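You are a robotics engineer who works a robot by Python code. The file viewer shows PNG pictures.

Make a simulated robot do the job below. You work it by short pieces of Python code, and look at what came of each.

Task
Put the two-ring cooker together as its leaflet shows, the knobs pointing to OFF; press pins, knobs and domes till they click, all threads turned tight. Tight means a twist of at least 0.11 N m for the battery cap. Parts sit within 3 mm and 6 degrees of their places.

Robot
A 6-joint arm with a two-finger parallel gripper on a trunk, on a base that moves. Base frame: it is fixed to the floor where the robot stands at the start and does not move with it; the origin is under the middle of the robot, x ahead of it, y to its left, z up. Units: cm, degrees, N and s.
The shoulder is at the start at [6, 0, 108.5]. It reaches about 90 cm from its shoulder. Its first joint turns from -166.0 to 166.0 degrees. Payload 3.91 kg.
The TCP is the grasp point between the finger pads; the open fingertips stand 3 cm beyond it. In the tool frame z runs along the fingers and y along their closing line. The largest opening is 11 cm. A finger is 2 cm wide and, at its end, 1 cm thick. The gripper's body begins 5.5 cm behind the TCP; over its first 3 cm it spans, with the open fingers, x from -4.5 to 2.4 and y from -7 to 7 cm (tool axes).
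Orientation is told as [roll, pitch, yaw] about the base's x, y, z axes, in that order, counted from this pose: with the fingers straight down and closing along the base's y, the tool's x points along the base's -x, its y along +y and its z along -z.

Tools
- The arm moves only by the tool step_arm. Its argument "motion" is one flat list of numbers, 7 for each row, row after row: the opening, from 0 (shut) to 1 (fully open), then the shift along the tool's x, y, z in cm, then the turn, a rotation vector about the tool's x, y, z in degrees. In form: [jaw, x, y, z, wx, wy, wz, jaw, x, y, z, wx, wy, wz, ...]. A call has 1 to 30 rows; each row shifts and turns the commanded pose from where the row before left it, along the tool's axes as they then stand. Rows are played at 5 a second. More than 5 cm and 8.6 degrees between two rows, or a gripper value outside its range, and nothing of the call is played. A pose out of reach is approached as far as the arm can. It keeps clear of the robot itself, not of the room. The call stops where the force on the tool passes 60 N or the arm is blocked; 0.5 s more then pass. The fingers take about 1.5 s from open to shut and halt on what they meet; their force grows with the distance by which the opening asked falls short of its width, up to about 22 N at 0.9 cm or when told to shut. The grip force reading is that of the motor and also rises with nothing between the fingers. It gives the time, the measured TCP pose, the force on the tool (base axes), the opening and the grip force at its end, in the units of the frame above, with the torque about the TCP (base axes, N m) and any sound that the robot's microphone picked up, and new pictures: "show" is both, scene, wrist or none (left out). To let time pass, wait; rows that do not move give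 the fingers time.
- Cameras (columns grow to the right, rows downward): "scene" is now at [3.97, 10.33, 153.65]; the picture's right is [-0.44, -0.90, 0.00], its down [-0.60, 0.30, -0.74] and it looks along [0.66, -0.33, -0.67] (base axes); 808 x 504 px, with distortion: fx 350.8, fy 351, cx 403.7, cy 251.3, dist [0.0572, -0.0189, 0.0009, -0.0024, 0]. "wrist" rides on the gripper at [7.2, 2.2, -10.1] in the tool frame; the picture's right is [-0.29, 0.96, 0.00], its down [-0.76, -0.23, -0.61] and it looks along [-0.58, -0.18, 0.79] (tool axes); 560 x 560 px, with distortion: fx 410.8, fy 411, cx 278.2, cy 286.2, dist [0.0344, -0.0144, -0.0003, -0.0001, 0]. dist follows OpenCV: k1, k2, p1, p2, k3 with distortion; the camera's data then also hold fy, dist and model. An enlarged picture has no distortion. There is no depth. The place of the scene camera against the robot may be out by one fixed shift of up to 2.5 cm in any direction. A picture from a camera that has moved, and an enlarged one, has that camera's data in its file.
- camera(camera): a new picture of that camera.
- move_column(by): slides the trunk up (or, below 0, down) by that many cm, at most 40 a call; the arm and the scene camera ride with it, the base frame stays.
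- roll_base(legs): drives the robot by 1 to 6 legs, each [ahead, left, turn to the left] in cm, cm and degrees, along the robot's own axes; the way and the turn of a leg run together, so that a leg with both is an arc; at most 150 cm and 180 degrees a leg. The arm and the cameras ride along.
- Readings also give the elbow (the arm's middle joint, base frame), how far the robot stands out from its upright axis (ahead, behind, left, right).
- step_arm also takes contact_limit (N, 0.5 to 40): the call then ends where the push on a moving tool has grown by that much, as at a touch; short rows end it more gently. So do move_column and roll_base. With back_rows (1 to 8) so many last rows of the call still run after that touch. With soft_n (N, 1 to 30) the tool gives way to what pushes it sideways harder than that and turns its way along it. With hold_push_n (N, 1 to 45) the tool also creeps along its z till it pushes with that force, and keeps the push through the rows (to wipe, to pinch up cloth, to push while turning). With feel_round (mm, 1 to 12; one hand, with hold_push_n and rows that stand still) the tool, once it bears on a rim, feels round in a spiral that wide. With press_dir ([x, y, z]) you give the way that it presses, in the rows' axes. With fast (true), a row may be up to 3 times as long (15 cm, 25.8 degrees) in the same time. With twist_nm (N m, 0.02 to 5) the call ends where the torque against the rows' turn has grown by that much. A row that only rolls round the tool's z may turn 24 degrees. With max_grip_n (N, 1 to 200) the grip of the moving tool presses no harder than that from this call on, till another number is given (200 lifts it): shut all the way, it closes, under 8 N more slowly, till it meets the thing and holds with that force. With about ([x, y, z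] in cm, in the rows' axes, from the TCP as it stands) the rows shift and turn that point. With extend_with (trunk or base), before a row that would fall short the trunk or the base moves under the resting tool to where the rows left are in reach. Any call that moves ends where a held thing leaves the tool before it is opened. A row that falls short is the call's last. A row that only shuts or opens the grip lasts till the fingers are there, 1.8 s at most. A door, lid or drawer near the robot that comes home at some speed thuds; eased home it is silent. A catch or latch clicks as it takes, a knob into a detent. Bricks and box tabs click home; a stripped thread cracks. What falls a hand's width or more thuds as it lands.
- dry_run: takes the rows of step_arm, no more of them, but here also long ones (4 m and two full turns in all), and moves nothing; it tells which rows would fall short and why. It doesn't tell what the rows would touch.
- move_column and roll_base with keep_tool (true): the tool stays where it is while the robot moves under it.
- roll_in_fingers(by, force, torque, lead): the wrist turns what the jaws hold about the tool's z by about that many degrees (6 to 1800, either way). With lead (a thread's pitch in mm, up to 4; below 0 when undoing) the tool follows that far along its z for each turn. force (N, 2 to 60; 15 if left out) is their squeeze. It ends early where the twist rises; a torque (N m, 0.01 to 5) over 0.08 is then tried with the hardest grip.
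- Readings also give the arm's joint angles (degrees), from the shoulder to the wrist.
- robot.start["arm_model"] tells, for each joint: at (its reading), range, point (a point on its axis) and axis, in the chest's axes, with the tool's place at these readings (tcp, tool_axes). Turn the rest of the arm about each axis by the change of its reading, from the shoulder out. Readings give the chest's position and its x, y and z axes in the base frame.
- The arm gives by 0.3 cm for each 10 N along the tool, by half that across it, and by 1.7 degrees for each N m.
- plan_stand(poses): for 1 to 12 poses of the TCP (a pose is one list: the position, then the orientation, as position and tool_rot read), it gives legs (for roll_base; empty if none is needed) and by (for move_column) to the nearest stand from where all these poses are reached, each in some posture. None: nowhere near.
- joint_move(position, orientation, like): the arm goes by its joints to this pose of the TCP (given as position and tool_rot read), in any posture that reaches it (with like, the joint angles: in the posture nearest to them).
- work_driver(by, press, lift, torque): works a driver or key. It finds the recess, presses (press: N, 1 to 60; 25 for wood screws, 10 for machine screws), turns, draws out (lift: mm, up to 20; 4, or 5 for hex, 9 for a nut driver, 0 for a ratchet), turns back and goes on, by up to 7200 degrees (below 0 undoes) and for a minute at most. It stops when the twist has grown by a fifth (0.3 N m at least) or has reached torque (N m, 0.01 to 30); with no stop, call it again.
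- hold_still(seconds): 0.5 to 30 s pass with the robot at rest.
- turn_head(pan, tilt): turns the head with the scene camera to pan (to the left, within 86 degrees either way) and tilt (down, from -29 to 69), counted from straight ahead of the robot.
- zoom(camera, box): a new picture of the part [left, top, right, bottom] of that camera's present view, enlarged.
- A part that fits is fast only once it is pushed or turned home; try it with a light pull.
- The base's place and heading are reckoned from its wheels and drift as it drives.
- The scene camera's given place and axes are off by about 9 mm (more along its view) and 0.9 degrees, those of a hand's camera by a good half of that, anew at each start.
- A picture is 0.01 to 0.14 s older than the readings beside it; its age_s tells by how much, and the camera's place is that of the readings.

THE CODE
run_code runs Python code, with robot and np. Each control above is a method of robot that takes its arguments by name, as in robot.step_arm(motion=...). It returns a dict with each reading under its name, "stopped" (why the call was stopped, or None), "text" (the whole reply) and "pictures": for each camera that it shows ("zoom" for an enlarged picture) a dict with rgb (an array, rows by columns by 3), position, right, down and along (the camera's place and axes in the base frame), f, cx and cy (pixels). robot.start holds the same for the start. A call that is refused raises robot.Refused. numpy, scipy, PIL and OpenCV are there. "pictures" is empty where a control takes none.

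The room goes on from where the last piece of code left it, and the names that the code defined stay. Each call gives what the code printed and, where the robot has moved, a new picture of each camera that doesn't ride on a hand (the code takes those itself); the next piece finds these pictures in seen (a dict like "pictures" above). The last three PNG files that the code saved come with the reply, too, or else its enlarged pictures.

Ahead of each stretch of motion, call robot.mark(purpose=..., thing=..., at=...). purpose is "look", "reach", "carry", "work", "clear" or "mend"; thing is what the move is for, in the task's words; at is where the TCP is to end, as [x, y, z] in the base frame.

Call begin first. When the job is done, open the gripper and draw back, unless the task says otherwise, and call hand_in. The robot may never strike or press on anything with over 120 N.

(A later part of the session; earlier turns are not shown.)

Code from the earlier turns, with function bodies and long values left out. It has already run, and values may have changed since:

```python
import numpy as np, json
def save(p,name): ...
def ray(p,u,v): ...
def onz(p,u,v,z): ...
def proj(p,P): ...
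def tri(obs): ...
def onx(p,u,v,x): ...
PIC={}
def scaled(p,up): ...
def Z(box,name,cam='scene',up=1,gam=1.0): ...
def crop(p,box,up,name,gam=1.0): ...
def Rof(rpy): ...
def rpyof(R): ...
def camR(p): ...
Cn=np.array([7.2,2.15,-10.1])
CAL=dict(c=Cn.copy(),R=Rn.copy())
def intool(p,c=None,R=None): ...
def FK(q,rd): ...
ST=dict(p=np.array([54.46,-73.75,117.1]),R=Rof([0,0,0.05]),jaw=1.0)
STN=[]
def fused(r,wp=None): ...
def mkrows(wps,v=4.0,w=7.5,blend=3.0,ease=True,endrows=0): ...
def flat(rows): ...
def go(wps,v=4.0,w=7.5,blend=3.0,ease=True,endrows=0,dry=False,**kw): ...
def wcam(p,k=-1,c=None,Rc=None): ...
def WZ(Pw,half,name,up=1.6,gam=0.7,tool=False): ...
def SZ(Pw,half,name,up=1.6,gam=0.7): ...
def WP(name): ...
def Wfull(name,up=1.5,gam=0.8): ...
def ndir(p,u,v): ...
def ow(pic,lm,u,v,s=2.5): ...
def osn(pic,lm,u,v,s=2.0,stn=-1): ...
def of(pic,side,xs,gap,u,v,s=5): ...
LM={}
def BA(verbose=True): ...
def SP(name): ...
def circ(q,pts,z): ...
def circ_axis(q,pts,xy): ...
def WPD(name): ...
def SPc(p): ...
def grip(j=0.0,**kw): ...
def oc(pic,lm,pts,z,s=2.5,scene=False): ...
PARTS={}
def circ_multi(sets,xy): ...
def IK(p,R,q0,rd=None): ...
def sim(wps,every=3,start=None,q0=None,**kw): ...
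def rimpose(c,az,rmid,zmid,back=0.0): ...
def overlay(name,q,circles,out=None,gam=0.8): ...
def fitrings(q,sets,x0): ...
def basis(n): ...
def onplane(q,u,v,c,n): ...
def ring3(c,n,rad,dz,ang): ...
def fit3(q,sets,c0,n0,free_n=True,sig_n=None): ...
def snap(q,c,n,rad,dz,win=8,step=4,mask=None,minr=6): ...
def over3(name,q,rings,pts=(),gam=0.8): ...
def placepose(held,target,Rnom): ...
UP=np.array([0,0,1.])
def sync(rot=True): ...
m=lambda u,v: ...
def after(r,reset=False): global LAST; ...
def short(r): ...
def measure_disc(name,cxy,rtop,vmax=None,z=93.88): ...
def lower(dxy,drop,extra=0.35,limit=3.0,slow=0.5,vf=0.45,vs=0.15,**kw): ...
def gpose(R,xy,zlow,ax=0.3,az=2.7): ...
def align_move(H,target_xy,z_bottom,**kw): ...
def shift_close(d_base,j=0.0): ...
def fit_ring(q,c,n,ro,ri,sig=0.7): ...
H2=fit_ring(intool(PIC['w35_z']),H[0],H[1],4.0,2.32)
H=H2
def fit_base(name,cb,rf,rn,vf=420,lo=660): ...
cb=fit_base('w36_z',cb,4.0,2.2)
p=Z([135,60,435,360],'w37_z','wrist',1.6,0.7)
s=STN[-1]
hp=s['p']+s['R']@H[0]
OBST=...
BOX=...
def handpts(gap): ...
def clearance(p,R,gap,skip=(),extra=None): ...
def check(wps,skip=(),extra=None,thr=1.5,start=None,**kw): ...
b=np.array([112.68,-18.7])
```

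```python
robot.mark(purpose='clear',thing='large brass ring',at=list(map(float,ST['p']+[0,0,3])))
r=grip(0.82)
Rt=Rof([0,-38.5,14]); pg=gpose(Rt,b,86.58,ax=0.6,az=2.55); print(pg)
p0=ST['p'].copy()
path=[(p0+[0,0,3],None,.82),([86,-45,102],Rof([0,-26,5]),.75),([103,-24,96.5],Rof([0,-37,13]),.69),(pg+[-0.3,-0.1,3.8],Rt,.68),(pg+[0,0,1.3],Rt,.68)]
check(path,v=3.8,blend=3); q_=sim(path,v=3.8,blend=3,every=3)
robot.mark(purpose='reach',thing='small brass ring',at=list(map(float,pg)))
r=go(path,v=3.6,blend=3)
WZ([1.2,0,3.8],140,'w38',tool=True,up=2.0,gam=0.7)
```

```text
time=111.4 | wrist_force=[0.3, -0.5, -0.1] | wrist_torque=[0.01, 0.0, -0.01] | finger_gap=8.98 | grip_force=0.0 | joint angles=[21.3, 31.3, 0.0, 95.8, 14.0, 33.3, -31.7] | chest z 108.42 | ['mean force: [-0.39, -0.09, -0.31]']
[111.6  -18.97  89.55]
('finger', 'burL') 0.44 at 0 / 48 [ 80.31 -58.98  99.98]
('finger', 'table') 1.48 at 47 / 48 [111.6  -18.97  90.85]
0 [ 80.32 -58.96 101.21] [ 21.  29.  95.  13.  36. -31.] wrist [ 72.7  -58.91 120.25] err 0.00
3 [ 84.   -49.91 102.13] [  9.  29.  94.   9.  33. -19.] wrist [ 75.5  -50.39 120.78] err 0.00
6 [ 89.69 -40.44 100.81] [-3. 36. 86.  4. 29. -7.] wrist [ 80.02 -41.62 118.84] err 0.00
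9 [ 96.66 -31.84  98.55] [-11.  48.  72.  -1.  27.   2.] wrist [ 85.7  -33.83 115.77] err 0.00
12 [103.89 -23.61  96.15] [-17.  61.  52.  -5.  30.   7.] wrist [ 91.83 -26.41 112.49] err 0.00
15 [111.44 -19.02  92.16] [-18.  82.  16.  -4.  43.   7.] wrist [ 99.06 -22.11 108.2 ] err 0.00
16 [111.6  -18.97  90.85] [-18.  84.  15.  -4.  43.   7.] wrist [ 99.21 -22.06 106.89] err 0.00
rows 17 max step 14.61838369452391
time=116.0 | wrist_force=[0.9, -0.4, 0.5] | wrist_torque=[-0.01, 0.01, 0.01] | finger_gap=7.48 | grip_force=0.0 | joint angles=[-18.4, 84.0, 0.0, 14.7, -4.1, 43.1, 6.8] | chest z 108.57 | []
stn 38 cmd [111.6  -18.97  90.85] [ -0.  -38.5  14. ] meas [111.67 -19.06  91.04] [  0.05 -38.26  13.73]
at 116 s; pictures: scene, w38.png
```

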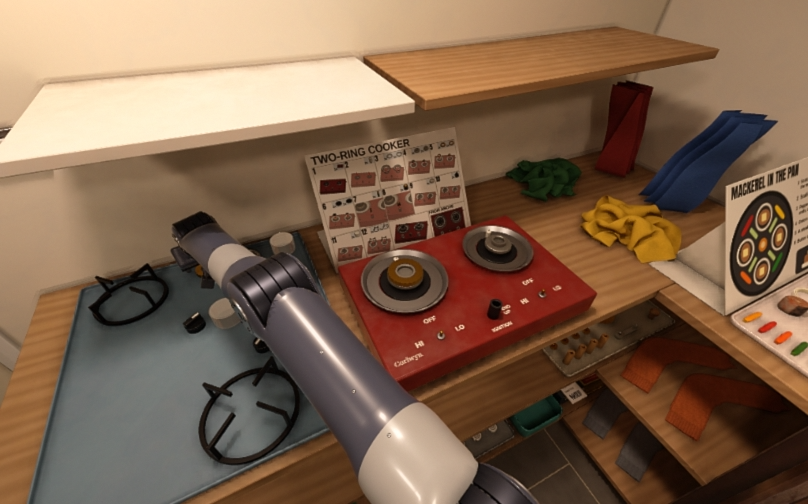

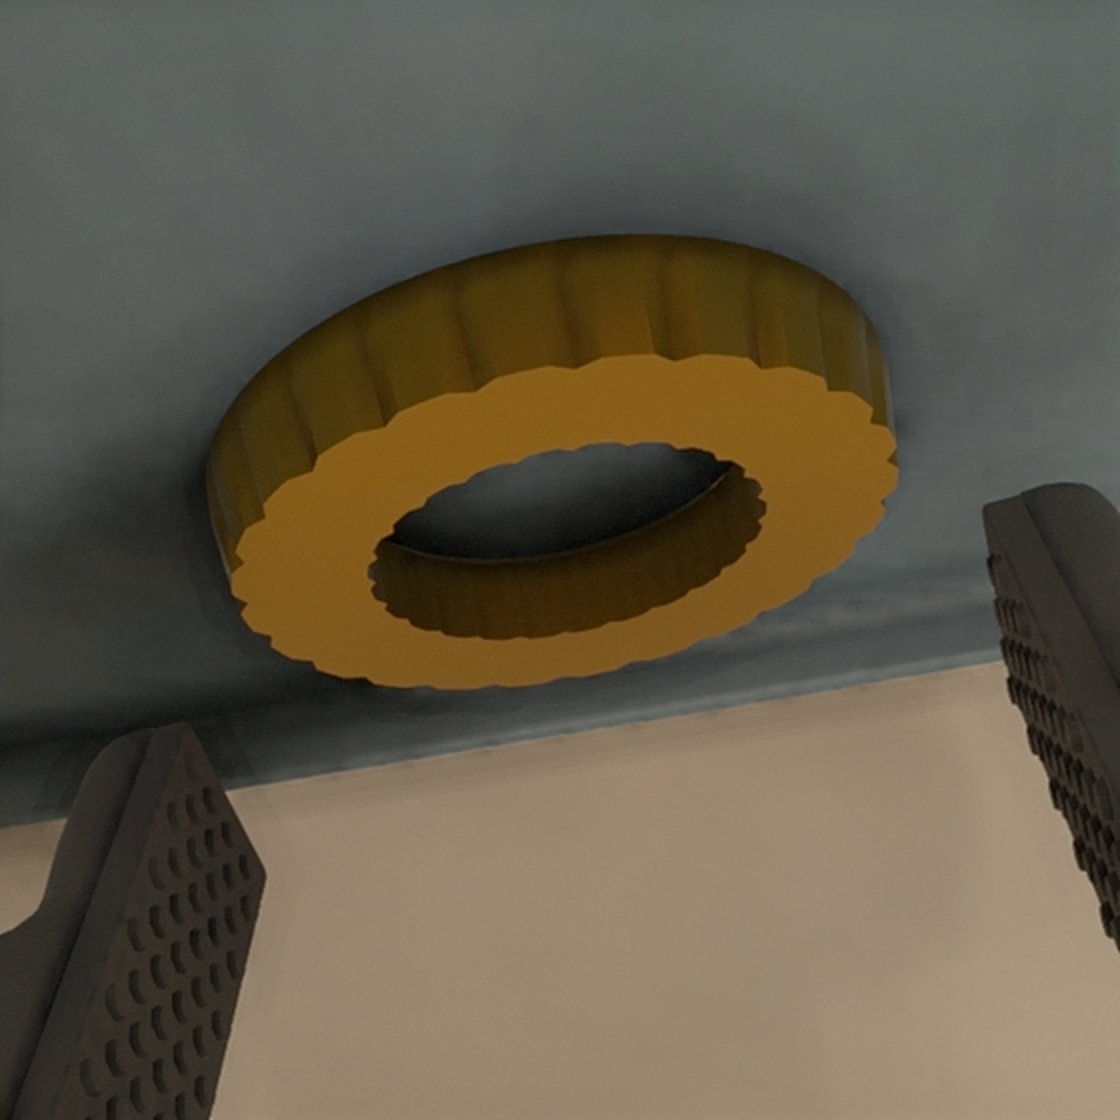

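```python
q=WP('w38'); s=STN[-1]
ob=[(206,470),(240,393),(350,304),(480,253),(640,233),(770,254),(850,298),(880,345)]
ib=[(385,541),(440,557),(500,562),(590,548),(680,515),(728,475)]
ot=[(231,580),(280,484),(345,436),(425,398),(520,370),(625,353),(720,353),(800,368),(860,398),(897,465),(830,572),(720,637),(560,680),(440,689),(300,660)]
c,n,e,rms=fit3(q,[(ob,3.2,0),(ib,1.92,0),(ot,3.11,1.0)],[112.7,-18.7,86.4],UP,sig_n=0.3); print(c,n,e,rms)
pg2=gpose(s['R'],c,c[2]+0.17,ax=0.6,az=2.55); d=pg2-s['p']; print(d)
cr=c
```

```text
[112.85 -18.65  86.37] [-0.01 -0.    1.  ] 0.15888243206940444 0.052952446123904436
[ 0.1   0.14 -1.52]
at 116 s; pictures: none, as the robot has not moved
```

```python
r=go([(ST['p']+[0.12,0.1,-1.42],None,None)],v=0.4,ease=False,contact_limit=3)
r=grip(0); after(r)
WZ([0.7,0,2.7],140,'w40',tool=True,up=2.0,gam=0.7)
q=intool(PIC['w40']); s=STN[-1]; n0=s['R'].T@UP
c=s['R'].T@(cr-s['p']); print(c)
over3('w40',q,[(c,n0,3.2,0),(c,n0,1.92,0),(c,n0,3.09,1.0)])
```

```text
time=117.3 | wrist_force=[-0.2, -0.1, 0.8] | wrist_torque=[0.0, 0.01, 0.01] | finger_gap=7.48 | grip_force=0.1 | joint angles=[-18.5, 85.7, 0.0, 13.8, -4.3, 42.4, 7.0] | chest z 108.57 | []
stn 39 cmd [111.72 -18.87  89.43] [ -0.  -38.5  14. ] meas [111.76 -18.92  89.47] [  0.11 -38.21  13.69]
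time=118.5 | wrist_force=[-0.5, 0.0, 0.2] | wrist_torque=[0.01, 0.04, -0.01] | finger_gap=6.22 | grip_force=21.5 | joint angles=[-18.6, 85.7, 0.0, 13.7, -4.9, 42.3, 7.3] | chest z 108.57 | ['mean force: [-0.23, -0.21, -0.05]']
stn 40 cmd [111.72 -18.87  89.43] [ -0.  -38.5  14. ] meas [111.78 -18.9   89.43] [ -0.5  -38.35  14.21]
[1.03 0.   3.08]
at 119 s; pictures: scene, w40.png
```

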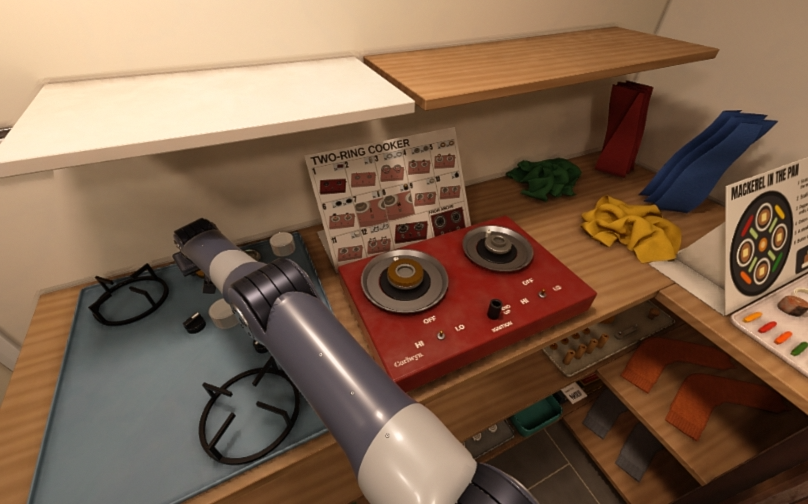

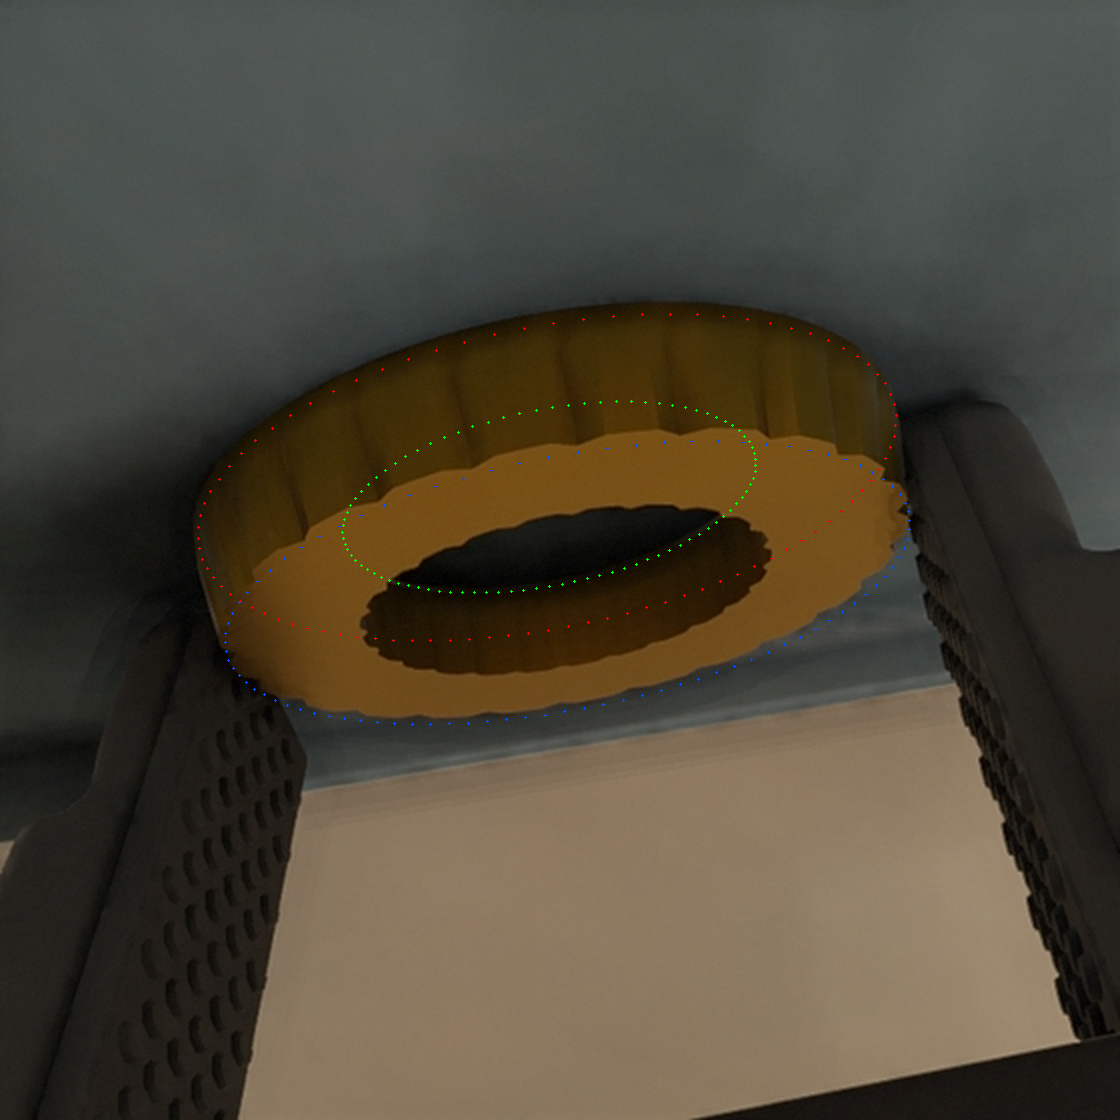

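```python
ob=[(194,525),(220,462),(330,380),(470,325),(660,301),(770,312),(850,343),(890,390)]
ot=[(270,560),(340,511),(420,475),(520,447),(625,431),(720,429),(800,435),(865,455),(905,520),(850,588),(760,642),(620,692),(440,717),(330,714),(260,692)]
c,n,e,rms=fit3(q,[(ob,3.2,0),(ot,3.11,1.0)],c,n0,sig_n=0.4); print(c,n,n0,e,rms)
H=(c,n)
pp,Rp=placepose((c,n0),[*LM['burR'][:2],96.0],Rof([0,-38.5,2])); print(pp,rpyof(Rp))
p0=ST['p'].copy()
path=[(p0+[-0.4,-0.1,4.5],None,0),([100,-25,98.5],None,0),([88,-43,103],Rof([0,-38.5,16]),0),([81,-72,103.3],Rof([0,-38.5,6]),0),(pp+[0,0,3.6],Rp,0),(pp+[0,0,1.9],Rp,0)]
ring=np.array(ring3(c,n,3.2,0,np.radians(np.arange(0,360,30))))
check(path,v=3.6,blend=3,extra=ring,gap=6.2,skip=('table',)); q_=sim(path,v=3.6,blend=3,every=2)
```

```text
[ 1.1  -0.04  3.15] [-0.62  0.01 -0.78] [-0.62 -0.01 -0.78] 0.04741617770565387 0.02624861771248567
[ 79.4  -84.33  99.15] [ -0.5  -38.35   2.31]
('held', 'burR') 0.76 at 71 / 72 [ 79.4  -84.33 101.05]
('held', 'pinR') 0.77 at 71 / 72 [ 79.4  -84.33 101.05]
('finger', 'burR') 0.96 at 71 / 72 [ 79.4  -84.33 101.05]
('held', 'bluerimB') 1.16 at 0 / 72 [111.66 -18.88  90.03]
0 [111.56 -18.91  91.21] [-19.  83.  16.  -4.  42.   7.] wrist [ 99.17 -22.   107.26] err 0.00
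2 [107.92 -20.78  95.3 ] [-18.  70.  37.  -4.  35.   7.] wrist [ 95.54 -23.87 111.34] err 0.00
4 [101.97 -23.97  97.7 ] [-17.  57.  59.  -4.  26.   6.] wrist [ 89.59 -27.05 113.75] err 0.00
6 [ 97.39 -28.91  99.48] [-13.  47.  74.   3.  21.  -3.] wrist [ 85.03 -32.09 115.52] err 0.00
8 [ 93.5  -34.75 100.94] [ -7.  40.  84.  16.  18. -22.] wrist [ 81.18 -38.07 116.98] err 0.00
10 [ 89.61 -40.59 102.4 ] [  0.  33.  93.  32.  19. -43.] wrist [ 77.32 -44.05 118.44] err 0.00
12 [ 87.01 -47.09 103.04] [  9.  30.  97.  41.  22. -58.] wrist [ 74.66 -50.3  119.09] err 0.00
14 [ 85.33 -54.05 103.11] [ 19.  30.  97.  46.  26. -68.] wrist [ 72.86 -56.75 119.16] err 0.00
16 [ 83.65 -61.02 103.19] [ 28.  31.  95.  48.  31. -75.] wrist [ 71.07 -63.19 119.23] err 0.00
18 [ 81.97 -67.99 103.26] [ 37.  33.  91.  48.  36. -79.] wrist [ 69.31 -69.63 119.3 ] err 0.00
20 [ 80.61 -75.01 103.17] [ 44.  37.  85.  46.  41. -80.] wrist [ 67.91 -76.1  119.22] err 0.00
22 [ 79.69 -82.11 102.85] [ 50.  43.  75.  44.  45. -80.] wrist [ 66.97 -82.62 118.92] err 0.00
24 [ 79.4  -84.33 101.05] [ 52.  46.  73.  45.  45. -82.] wrist [ 66.69 -84.66 117.13] err 0.00
rows 25 max step 14.350119553897134
at 119 s; pictures: none, as the robot has not moved
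```

```python
robot.mark(purpose='carry',thing='small brass ring',at=list(map(float,pp)))
path=[(p0+[-0.4,-0.1,4.5],None,0),([100,-25,98.5],None,0),([88,-43,103],Rof([0,-38.5,12]),0),([81,-72,103.3],Rof([0,-38.5,0]),0),(pp+[0,0,3.6],Rp,0),(pp+[0,0,1.7],Rp,0)]
pp,Rp=placepose((c,n0),[*LM['burR'][:2],96.0],Rof([0,-38.5,-4]))
path[-2:]=[(pp+[0,0,3.6],Rp,0),(pp+[0,0,1.7],Rp,0)]
r=go(path,v=3.5,blend=3,endrows=1)
p=Z([145,70,425,350],'w41_z','wrist',2.0,0.7);p['stn']=len(STN)-1
s=STN[-1]; hp=s['p']+s['R']@H[0]; hn=s['R']@H[1]; print('held',hp,hn)
cb=np.r_[LM['burR'][:2],93.98]
over3('w41_z',WP('w41_z'),[(cb,UP,3.2,1.2),(cb,UP,1.8,3.0),(hp,hn,3.2,0),(hp,hn,3.11,1.0)])
```

```text
time=124.8 | wrist_force=[0.3, -0.2, -1.8] | wrist_torque=[0.0, 0.0, 0.01] | finger_gap=6.22 | grip_force=21.8 | joint angles=[50.2, 44.4, 0.0, 75.8, 44.2, 39.6, -76.0] | chest z 108.42 | []
stn 41 cmd [ 79.41 -84.22 100.85] [ -0.5  -38.35  -3.69] meas [ 79.5  -84.05 100.99] [ -0.48 -38.45  -3.82]
held [ 80.58 -84.19  97.84] [0.   0.01 1.  ]
at 125 s; pictures: scene, w41_z.png
```

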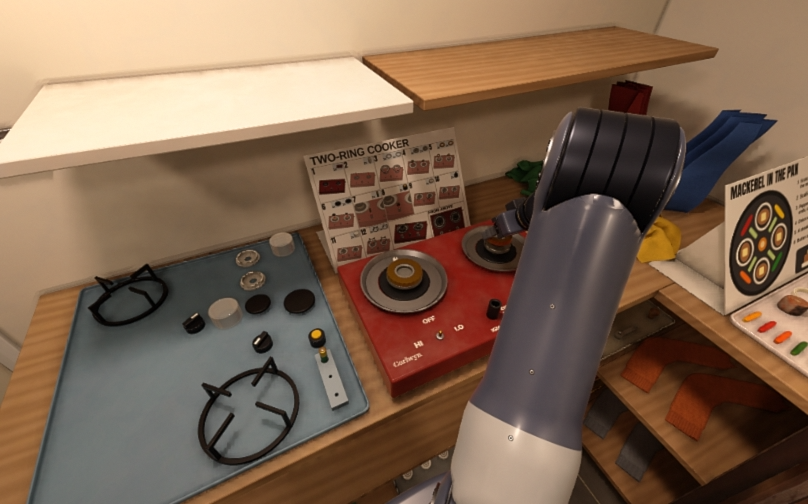

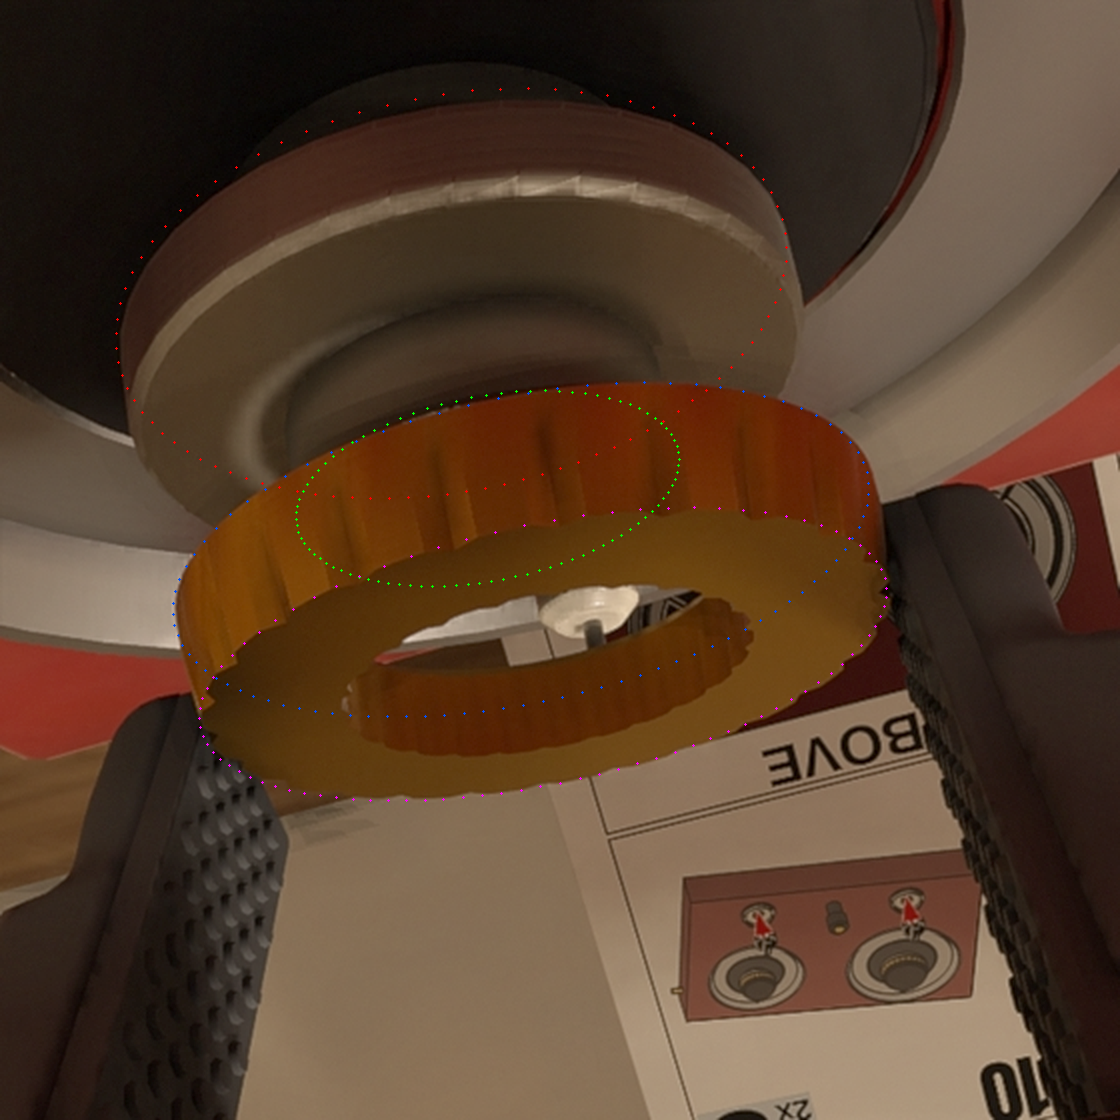

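```python
q=WP('w41_z')
fb=[(121,345),(150,260),(240,178),(380,121),(530,99),(660,114),(750,170),(785,235)]
cb,n,e,rms=fit3(q,[(fb,3.2,1.2)],cb,UP,free_n=False); print(cb,e,rms)
for win in (5,4):
    a=snap(q,cb,UP,3.2,1.2,win=win,mask=lambda u,v:v<360-0.15*(u-120),minr=1.5)
    t=snap(q,cb,UP,3.2,1.87,win=win,mask=lambda u,v:v<430-0.15*(u-120),minr=1.5)
    cb,n,e,rms=fit3(q,[(a,3.2,1.2),(t,3.2,1.87)],cb,UP,free_n=False); print(cb,e,rms,len(a),len(t))
qi=intool(PIC['w41_z']); c2,n2=H
for win in (5,4):
    a2=snap(qi,c2,n2,3.2,0,win=win,mask=lambda u,v:v<620-0.2*(u-170),minr=1.5); t2=snap(qi,c2,n2,3.1,1.0,win=win,minr=1.5)
    c2,n2,e,rms=fit3(qi,[(a2,3.2,0),(t2,3.1,1.0)],c2,H[1],sig_n=.4); print(c2,n2,e,rms)
print('held',s['p']+s['R']@c2)
over3('w41_z',q,[(cb,UP,3.2,1.2),(cb,UP,1.8,2.0),(cb,UP,3.2,1.87)])
SZ([80.5,-84.4,97],16,'s41',up=1.4)
```

```text
[ 80.57 -84.35  94.01] 0.03974030978796117 0.015964962890789008
[ 80.49 -84.35  94.1 ] 0.044586877417000625 0.014967624269151495 41 38
[ 80.48 -84.34  94.11] 0.02927032454984868 0.014462568175037967 41 40
[ 1.13 -0.01  3.09] [-0.62 -0.   -0.78] 0.1709540278811552 0.030084820490057496
[ 1.14 -0.    3.08] [-0.62 -0.   -0.78] 0.06868366418900207 0.021809576078115518
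held [ 80.52 -84.15  97.87]
at 125 s; pictures: w41_z.png, s41.png
```

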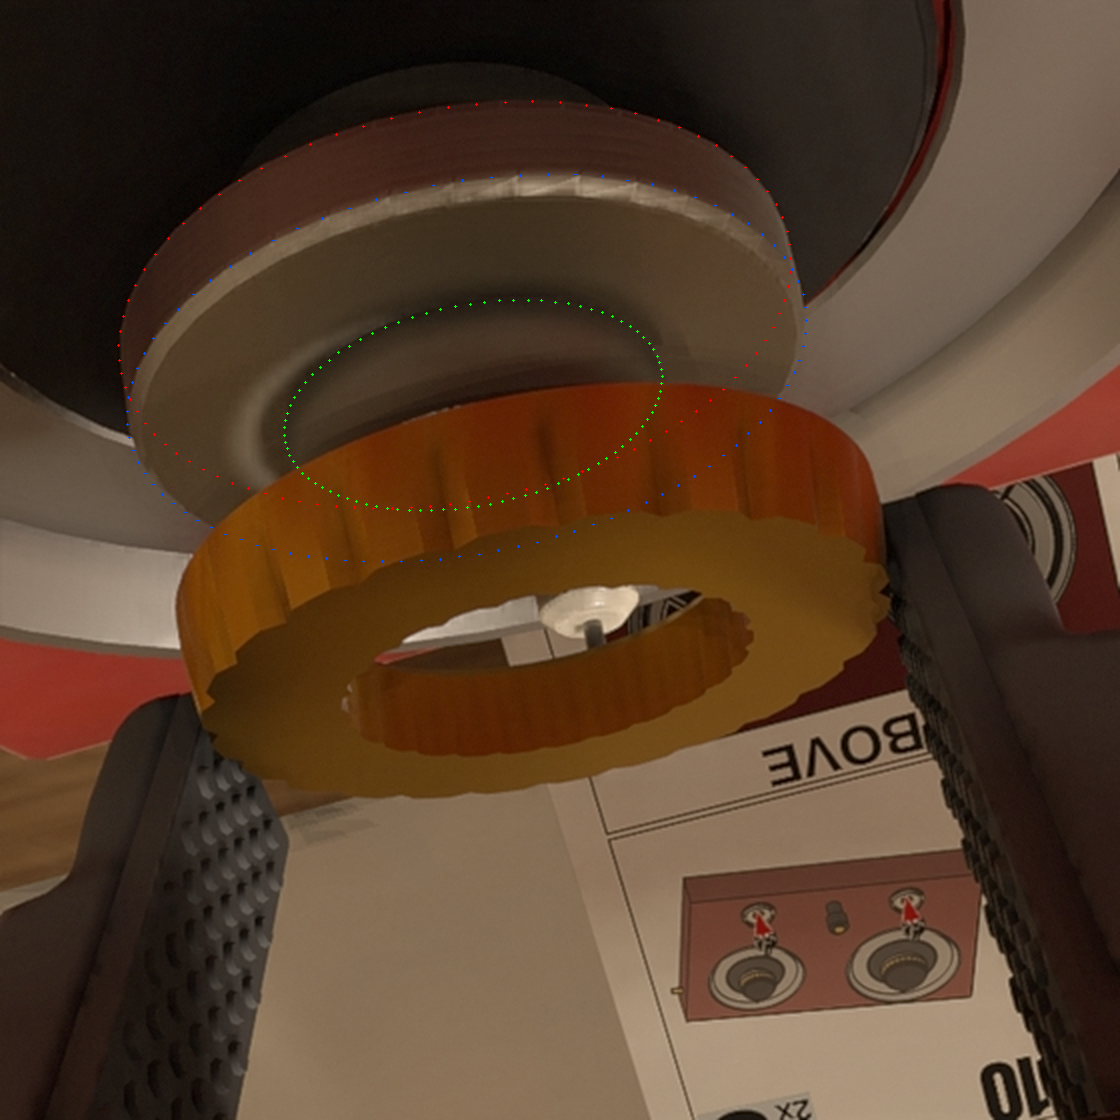

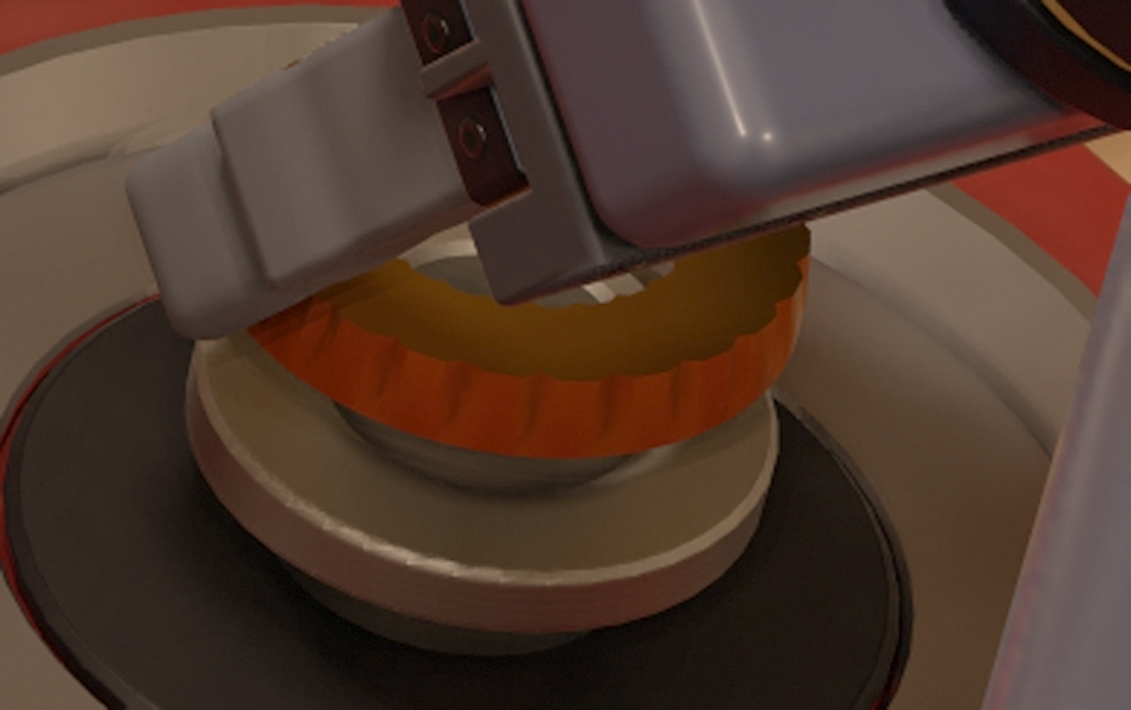

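```python
H=(c2,n2)
r=go([(ST['p']+[-0.03,-0.15,-0.5],None,0)],v=0.3,ease=False)
p=Z([145,70,425,350],'w42_z','wrist',2.0,0.7);p['stn']=len(STN)-1
q=WP('w42_z'); s=STN[-1]
for win in (12,7,4):
    a=snap(q,cb,UP,3.2,1.2,win=win,mask=lambda u,v:v<370-0.15*(u-120),minr=1.5)
    t=snap(q,cb,UP,3.2,1.87,win=min(win,5),mask=lambda u,v:v<440-0.15*(u-120),minr=1.5) if win<8 else []
    cb,n,e,rms=fit3(q,[(a,3.2,1.2),(t,3.2,1.87)],cb,UP,free_n=False); print(cb,e,rms,len(a),len(t))
hp=s['p']+s['R']@H[0]; print('held',hp)
over3('w42_z',q,[(cb,UP,3.2,1.2),(cb,UP,1.8,2.0),(cb,UP,3.2,1.87),(hp,s['R']@H[1],3.2,0)])
```

```text
time=125.5 | wrist_force=[0.3, 1.1, -0.9] | wrist_torque=[0.02, -0.01, -0.04] | finger_gap=6.22 | grip_force=21.8 | joint angles=[50.4, 45.1, 0.0, 75.7, 44.6, 39.3, -76.7] | chest z 108.42 | []
stn 42 cmd [ 79.38 -84.37 100.35] [ -0.5  -38.35  -3.69] meas [ 79.46 -84.26 100.47] [ -0.38 -38.35  -3.9 ]
[ 80.52 -84.37  94.08] 0.010200757829992746 0.0038752492916146724 35 0
[ 80.42 -84.34  94.18] 0.03235992298087487 0.015164267302676377 35 34
[ 80.41 -84.34  94.19] 0.035545789698062435 0.014877346037355917 34 34
held [ 80.48 -84.35  97.34]
at 126 s; pictures: scene, w42_z.png
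```

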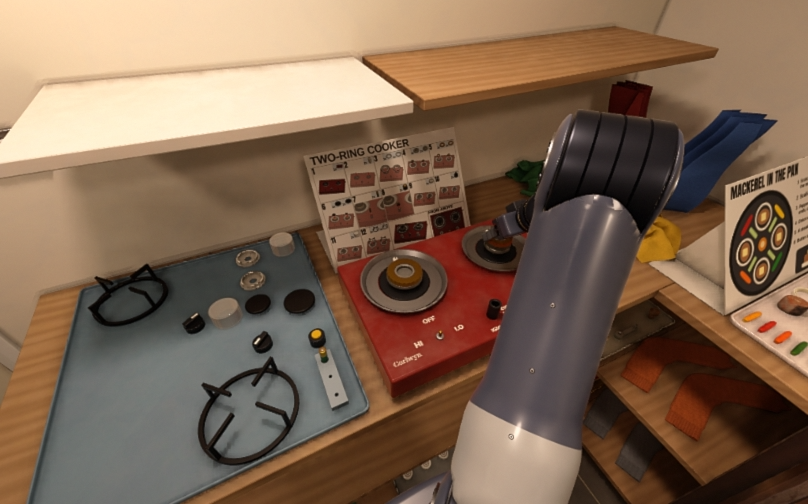

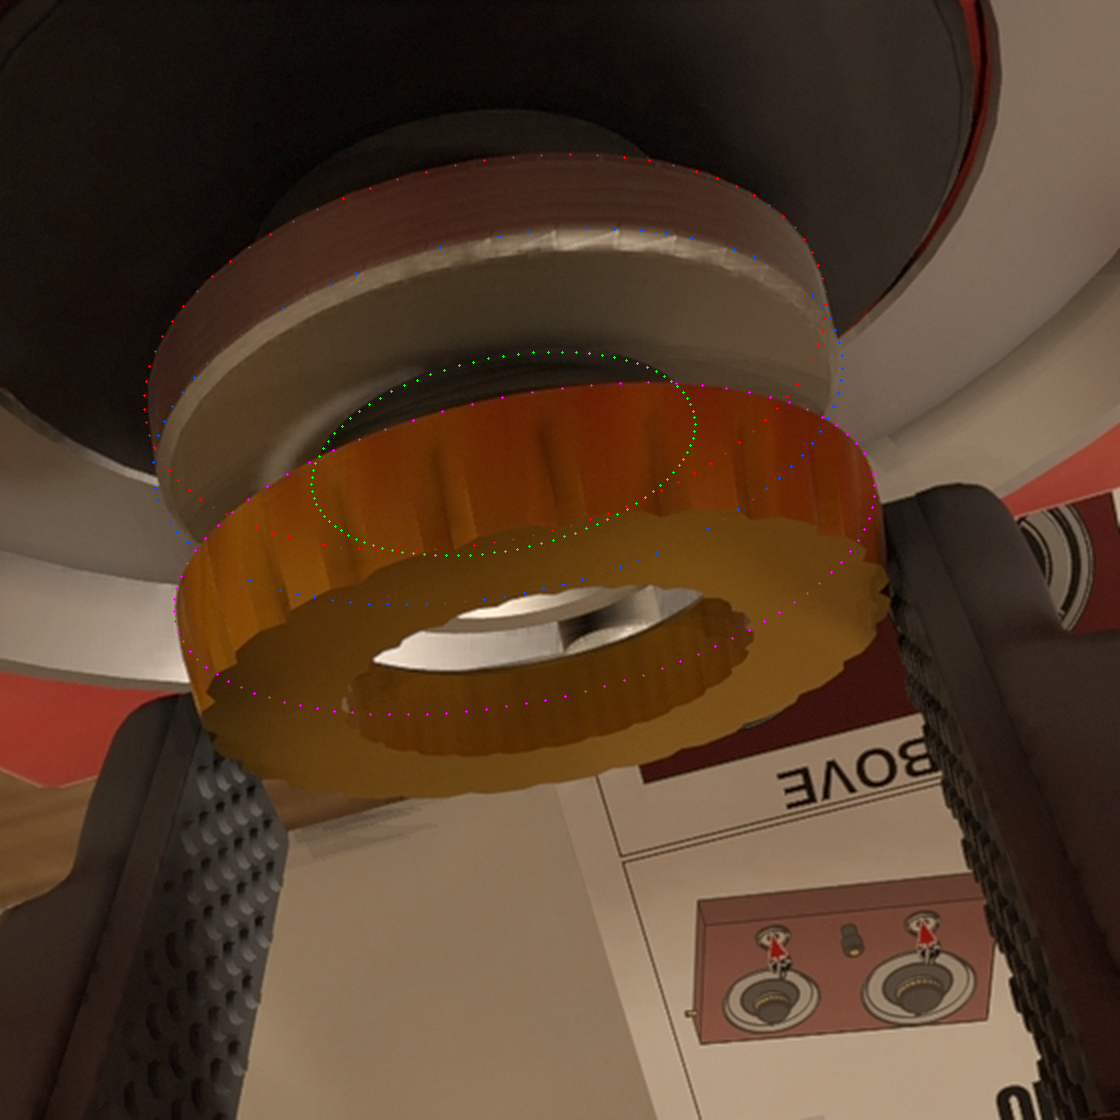

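```python
r=lower([0.02,0.0],hp[2]-96.08,extra=0.4,vf=0.25)
p=Z([145,90,425,370],'w43_z','wrist',1.6,0.7);p['stn']=len(STN)-1
s=STN[-1];hp=s['p']+s['R']@H[0]; print('held',hp)
```

```text
time=128.0 | wrist_force=[0.2, -0.2, -1.0] | wrist_torque=[0.05, 0.01, 0.0] | finger_gap=6.22 | grip_force=22.0 | joint angles=[50.5, 46.4, 0.0, 75.9, 46.1, 38.3, -78.6] | chest z 108.42 | ["stopped in row 10: the force on the tool changed by as much as was asked; the commanded pose now lies on the row's line, as far along as the tool got"]
stn 43 cmd [ 79.49 -84.27  99.19] [ -0.5  -38.35  -3.69] meas [ 79.49 -84.27  99.19] [ -0.39 -38.4   -3.83]
held [ 80.51 -84.36  96.07]
at 128 s; pictures: scene, w43_z.png
```

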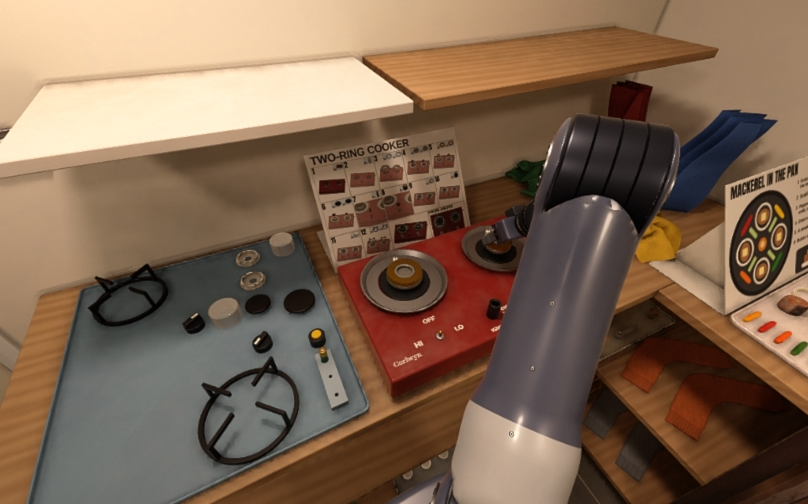

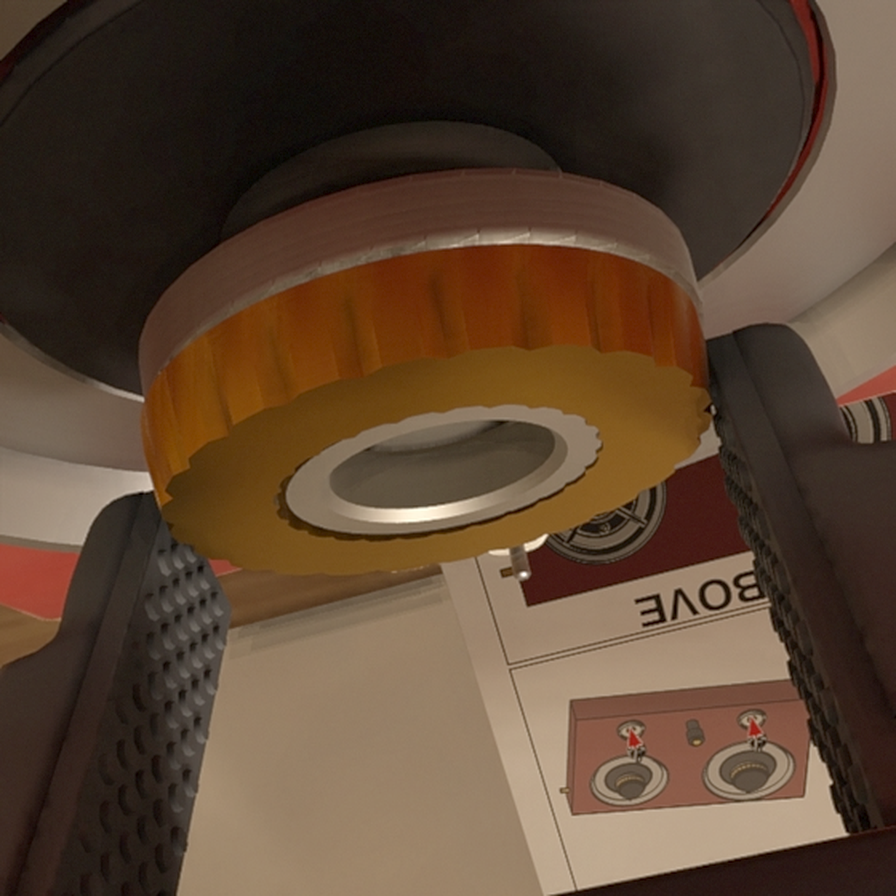

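```python
robot.mark(purpose='clear',thing='small brass ring',at=list(map(float,ST['p']+[0,0,3])))
r=grip(0.67)
b=PARTS['capB']+[-0.15,0.0,0]; Rt=Rof([0,0,35]); pg=np.array([b[0],b[1],86.75+3])
p0=ST['p'].copy()
path=[(p0+[0,0,3],None,.67),([79,-70,103.3],Rof([0,-25,3]),.7),([83,-45,101.5],Rof([0,-6,26]),.77),(pg+[-1,-0.5,7],Rt,.77),(pg+[0,0,3],Rt,.77),(pg,Rt,.77)]
check(path,v=3.8,blend=3,skip=('table','capB')); q_=sim(path,v=3.8,blend=3,every=4)
robot.mark(purpose='reach',thing='large burner cap',at=list(map(float,pg)))
r=go(path,v=3.8,blend=3)
WZ([0,0,2.6],140,'w44',tool=True,up=2.0,gam=0.55)
```

```text
time=128.6 | wrist_force=[-0.8, -1.0, 0.1] | wrist_torque=[0.0, 0.01, 0.02] | finger_gap=7.33 | grip_force=0.0 | joint angles=[50.4, 46.3, 0.0, 76.0, 46.0, 38.3, -78.4] | chest z 108.42 | ['mean force: [0.09, 0.06, -0.28]']
('finger', 'burR') 0.49 at 0 / 50 [ 79.49 -84.27  99.83]
('finger', 'bluerimR') 0.68 at 48 / 50 [ 91.33 -36.56  90.19]
0 [ 79.49 -84.25 101.04] [ 50.  45.  75.  44.  40. -76.] wrist [ 66.81 -83.25 117.11] err 0.00
4 [ 79.1  -70.88 103.18] [ 37.  33.  86.  24.  43. -55.] wrist [ 70.18 -71.26 121.63] err 0.00
8 [ 81.22 -56.14 102.3 ] [ 18.  31.  88.   9.  49. -39.] wrist [ 76.2  -57.22 122.15] err 0.00
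12 [ 85.26 -42.55 100.04] [ -1.  40.  77.   2.  60. -29.] wrist [ 83.94 -43.24 120.48] err 0.00
16 [ 91.33 -36.56  91.06] [ -7.  58.  60.  -0.  62. -28.] wrist [ 91.33 -36.56 111.56] err 0.00
17 [ 91.33 -36.56  89.75] [ -7.  60.  60.  -0.  61. -28.] wrist [ 91.33 -36.56 110.25] err 0.00
rows 18 max step 7.22771403701735
time=133.2 | wrist_force=[0.4, -0.6, 0.2] | wrist_torque=[-0.01, 0.0, 0.01] | finger_gap=8.46 | grip_force=0.0 | joint angles=[-7.2, 59.7, 0.0, 60.0, 0.0, 60.4, -27.6] | chest z 108.46 | []
stn 44 cmd [ 91.33 -36.56  89.75] [ 0.  0. 35.] meas [ 91.32 -36.55  89.65] [-0.07  0.23 34.87]
at 133 s; pictures: scene, w44.png
```

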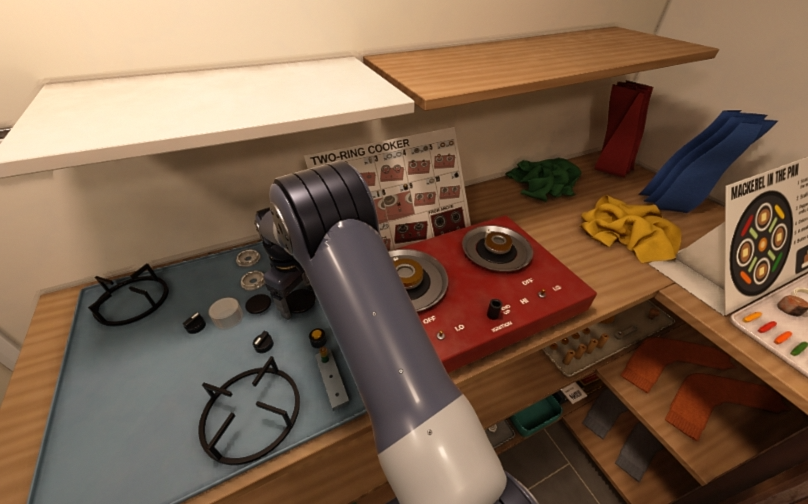

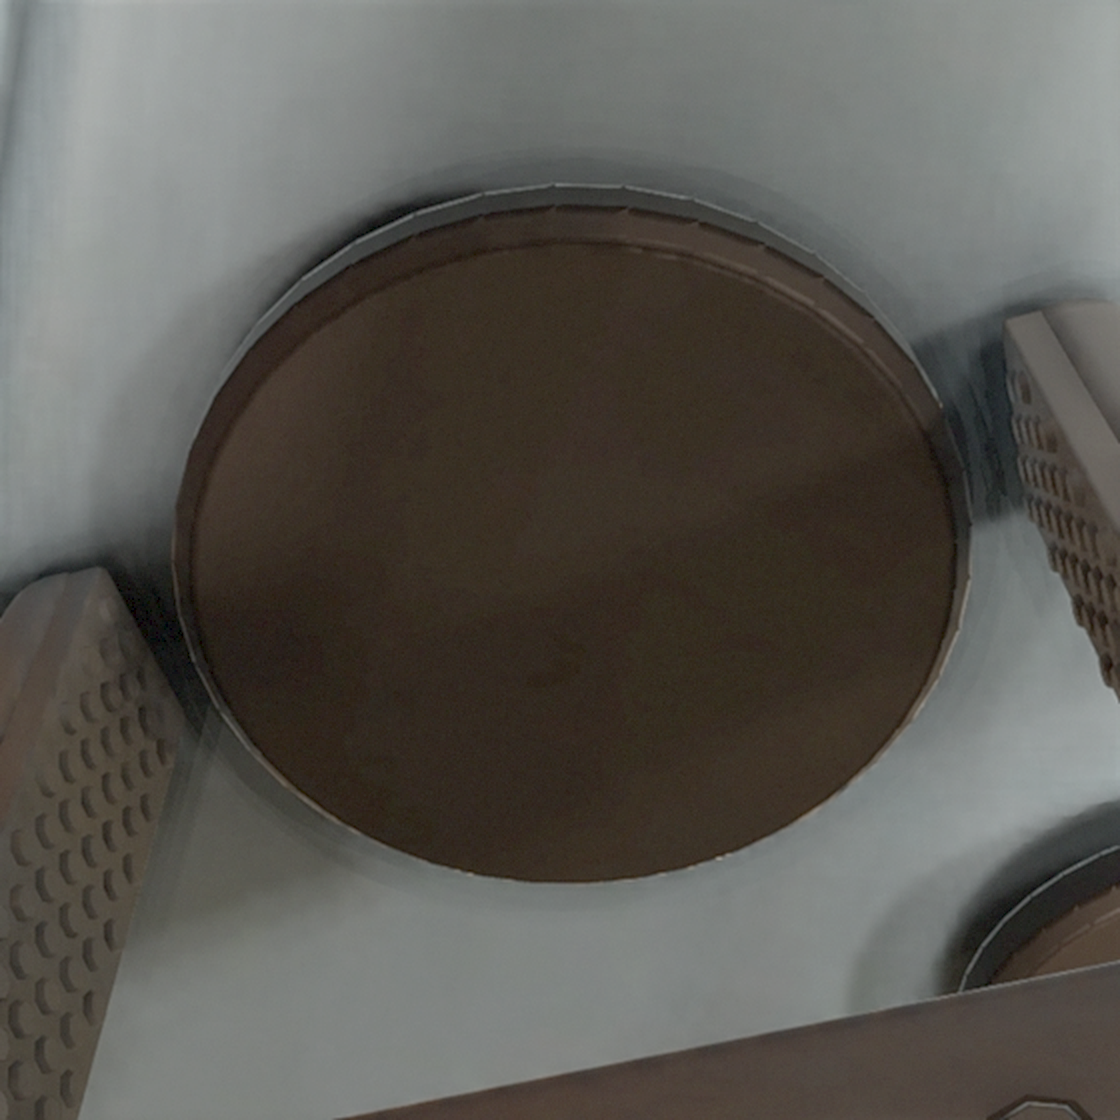

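```python
q=WP('w44')
side_top=[(172,545),(215,390),(300,298),(415,236),(560,205),(700,222),(825,276),(915,365),(971,520),(912,718),(780,832),(570,883),(400,853),(250,757)]
bot=[(245,340),(355,240),(482,193),(590,184),(695,198),(815,256),(900,335)]
top=[(192,560),(230,400),(330,303),(450,255),(580,242),(720,262),(840,330),(925,430),(955,560)]
for z in (87.2,87.4,87.6): print(circ(q,side_top,z))
c,rad,e=circ(q,side_top,87.4); print(circ_axis(q,bot,c[:2]),circ_axis(q,top,c[:2]))
qs=SP('s1_mid2'); print(circ(qs,[(928,175),(1204,125),(1092,45),(1040,255)],87.4))
r=grip(0); after(r)
WZ([0,0,2.6],140,'w45',tool=True,up=2.0,gam=0.55)
```

```text
(array([ 91.56, -36.38,  87.2 ]), np.float64(3.7213803323234167), np.float64(0.03645914733808597))
(array([ 91.44, -36.43,  87.4 ]), np.float64(3.6641097236586035), np.float64(0.03589805511802924))
(array([ 91.32, -36.47,  87.6 ]), np.float64(3.6068391149977197), np.float64(0.03533696289355337))
(array([86.87,  3.65]), np.float64(0.010749552722494116)) (array([87.58,  3.48]), np.float64(0.07373775276993388))
(array([ 91.48, -36.56,  87.4 ]), np.float64(3.6263954624213146), np.float64(0.019486015835658232))
time=134.4 | wrist_force=[0.9, -0.6, -0.7] | wrist_torque=[-0.01, -0.04, -0.03] | finger_gap=7.14 | grip_force=22.5 | joint angles=[-7.3, 59.7, 0.0, 60.0, -0.1, 60.6, -27.5] | chest z 108.46 | ['mean force: [0.13, -0.1, 0.2]']
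stn 45 cmd [ 91.33 -36.56  89.75] [ 0.  0. 35.] meas [ 91.24 -36.54  89.66] [-0.03  0.35 34.86]
at 134 s; pictures: scene, w45.png
```

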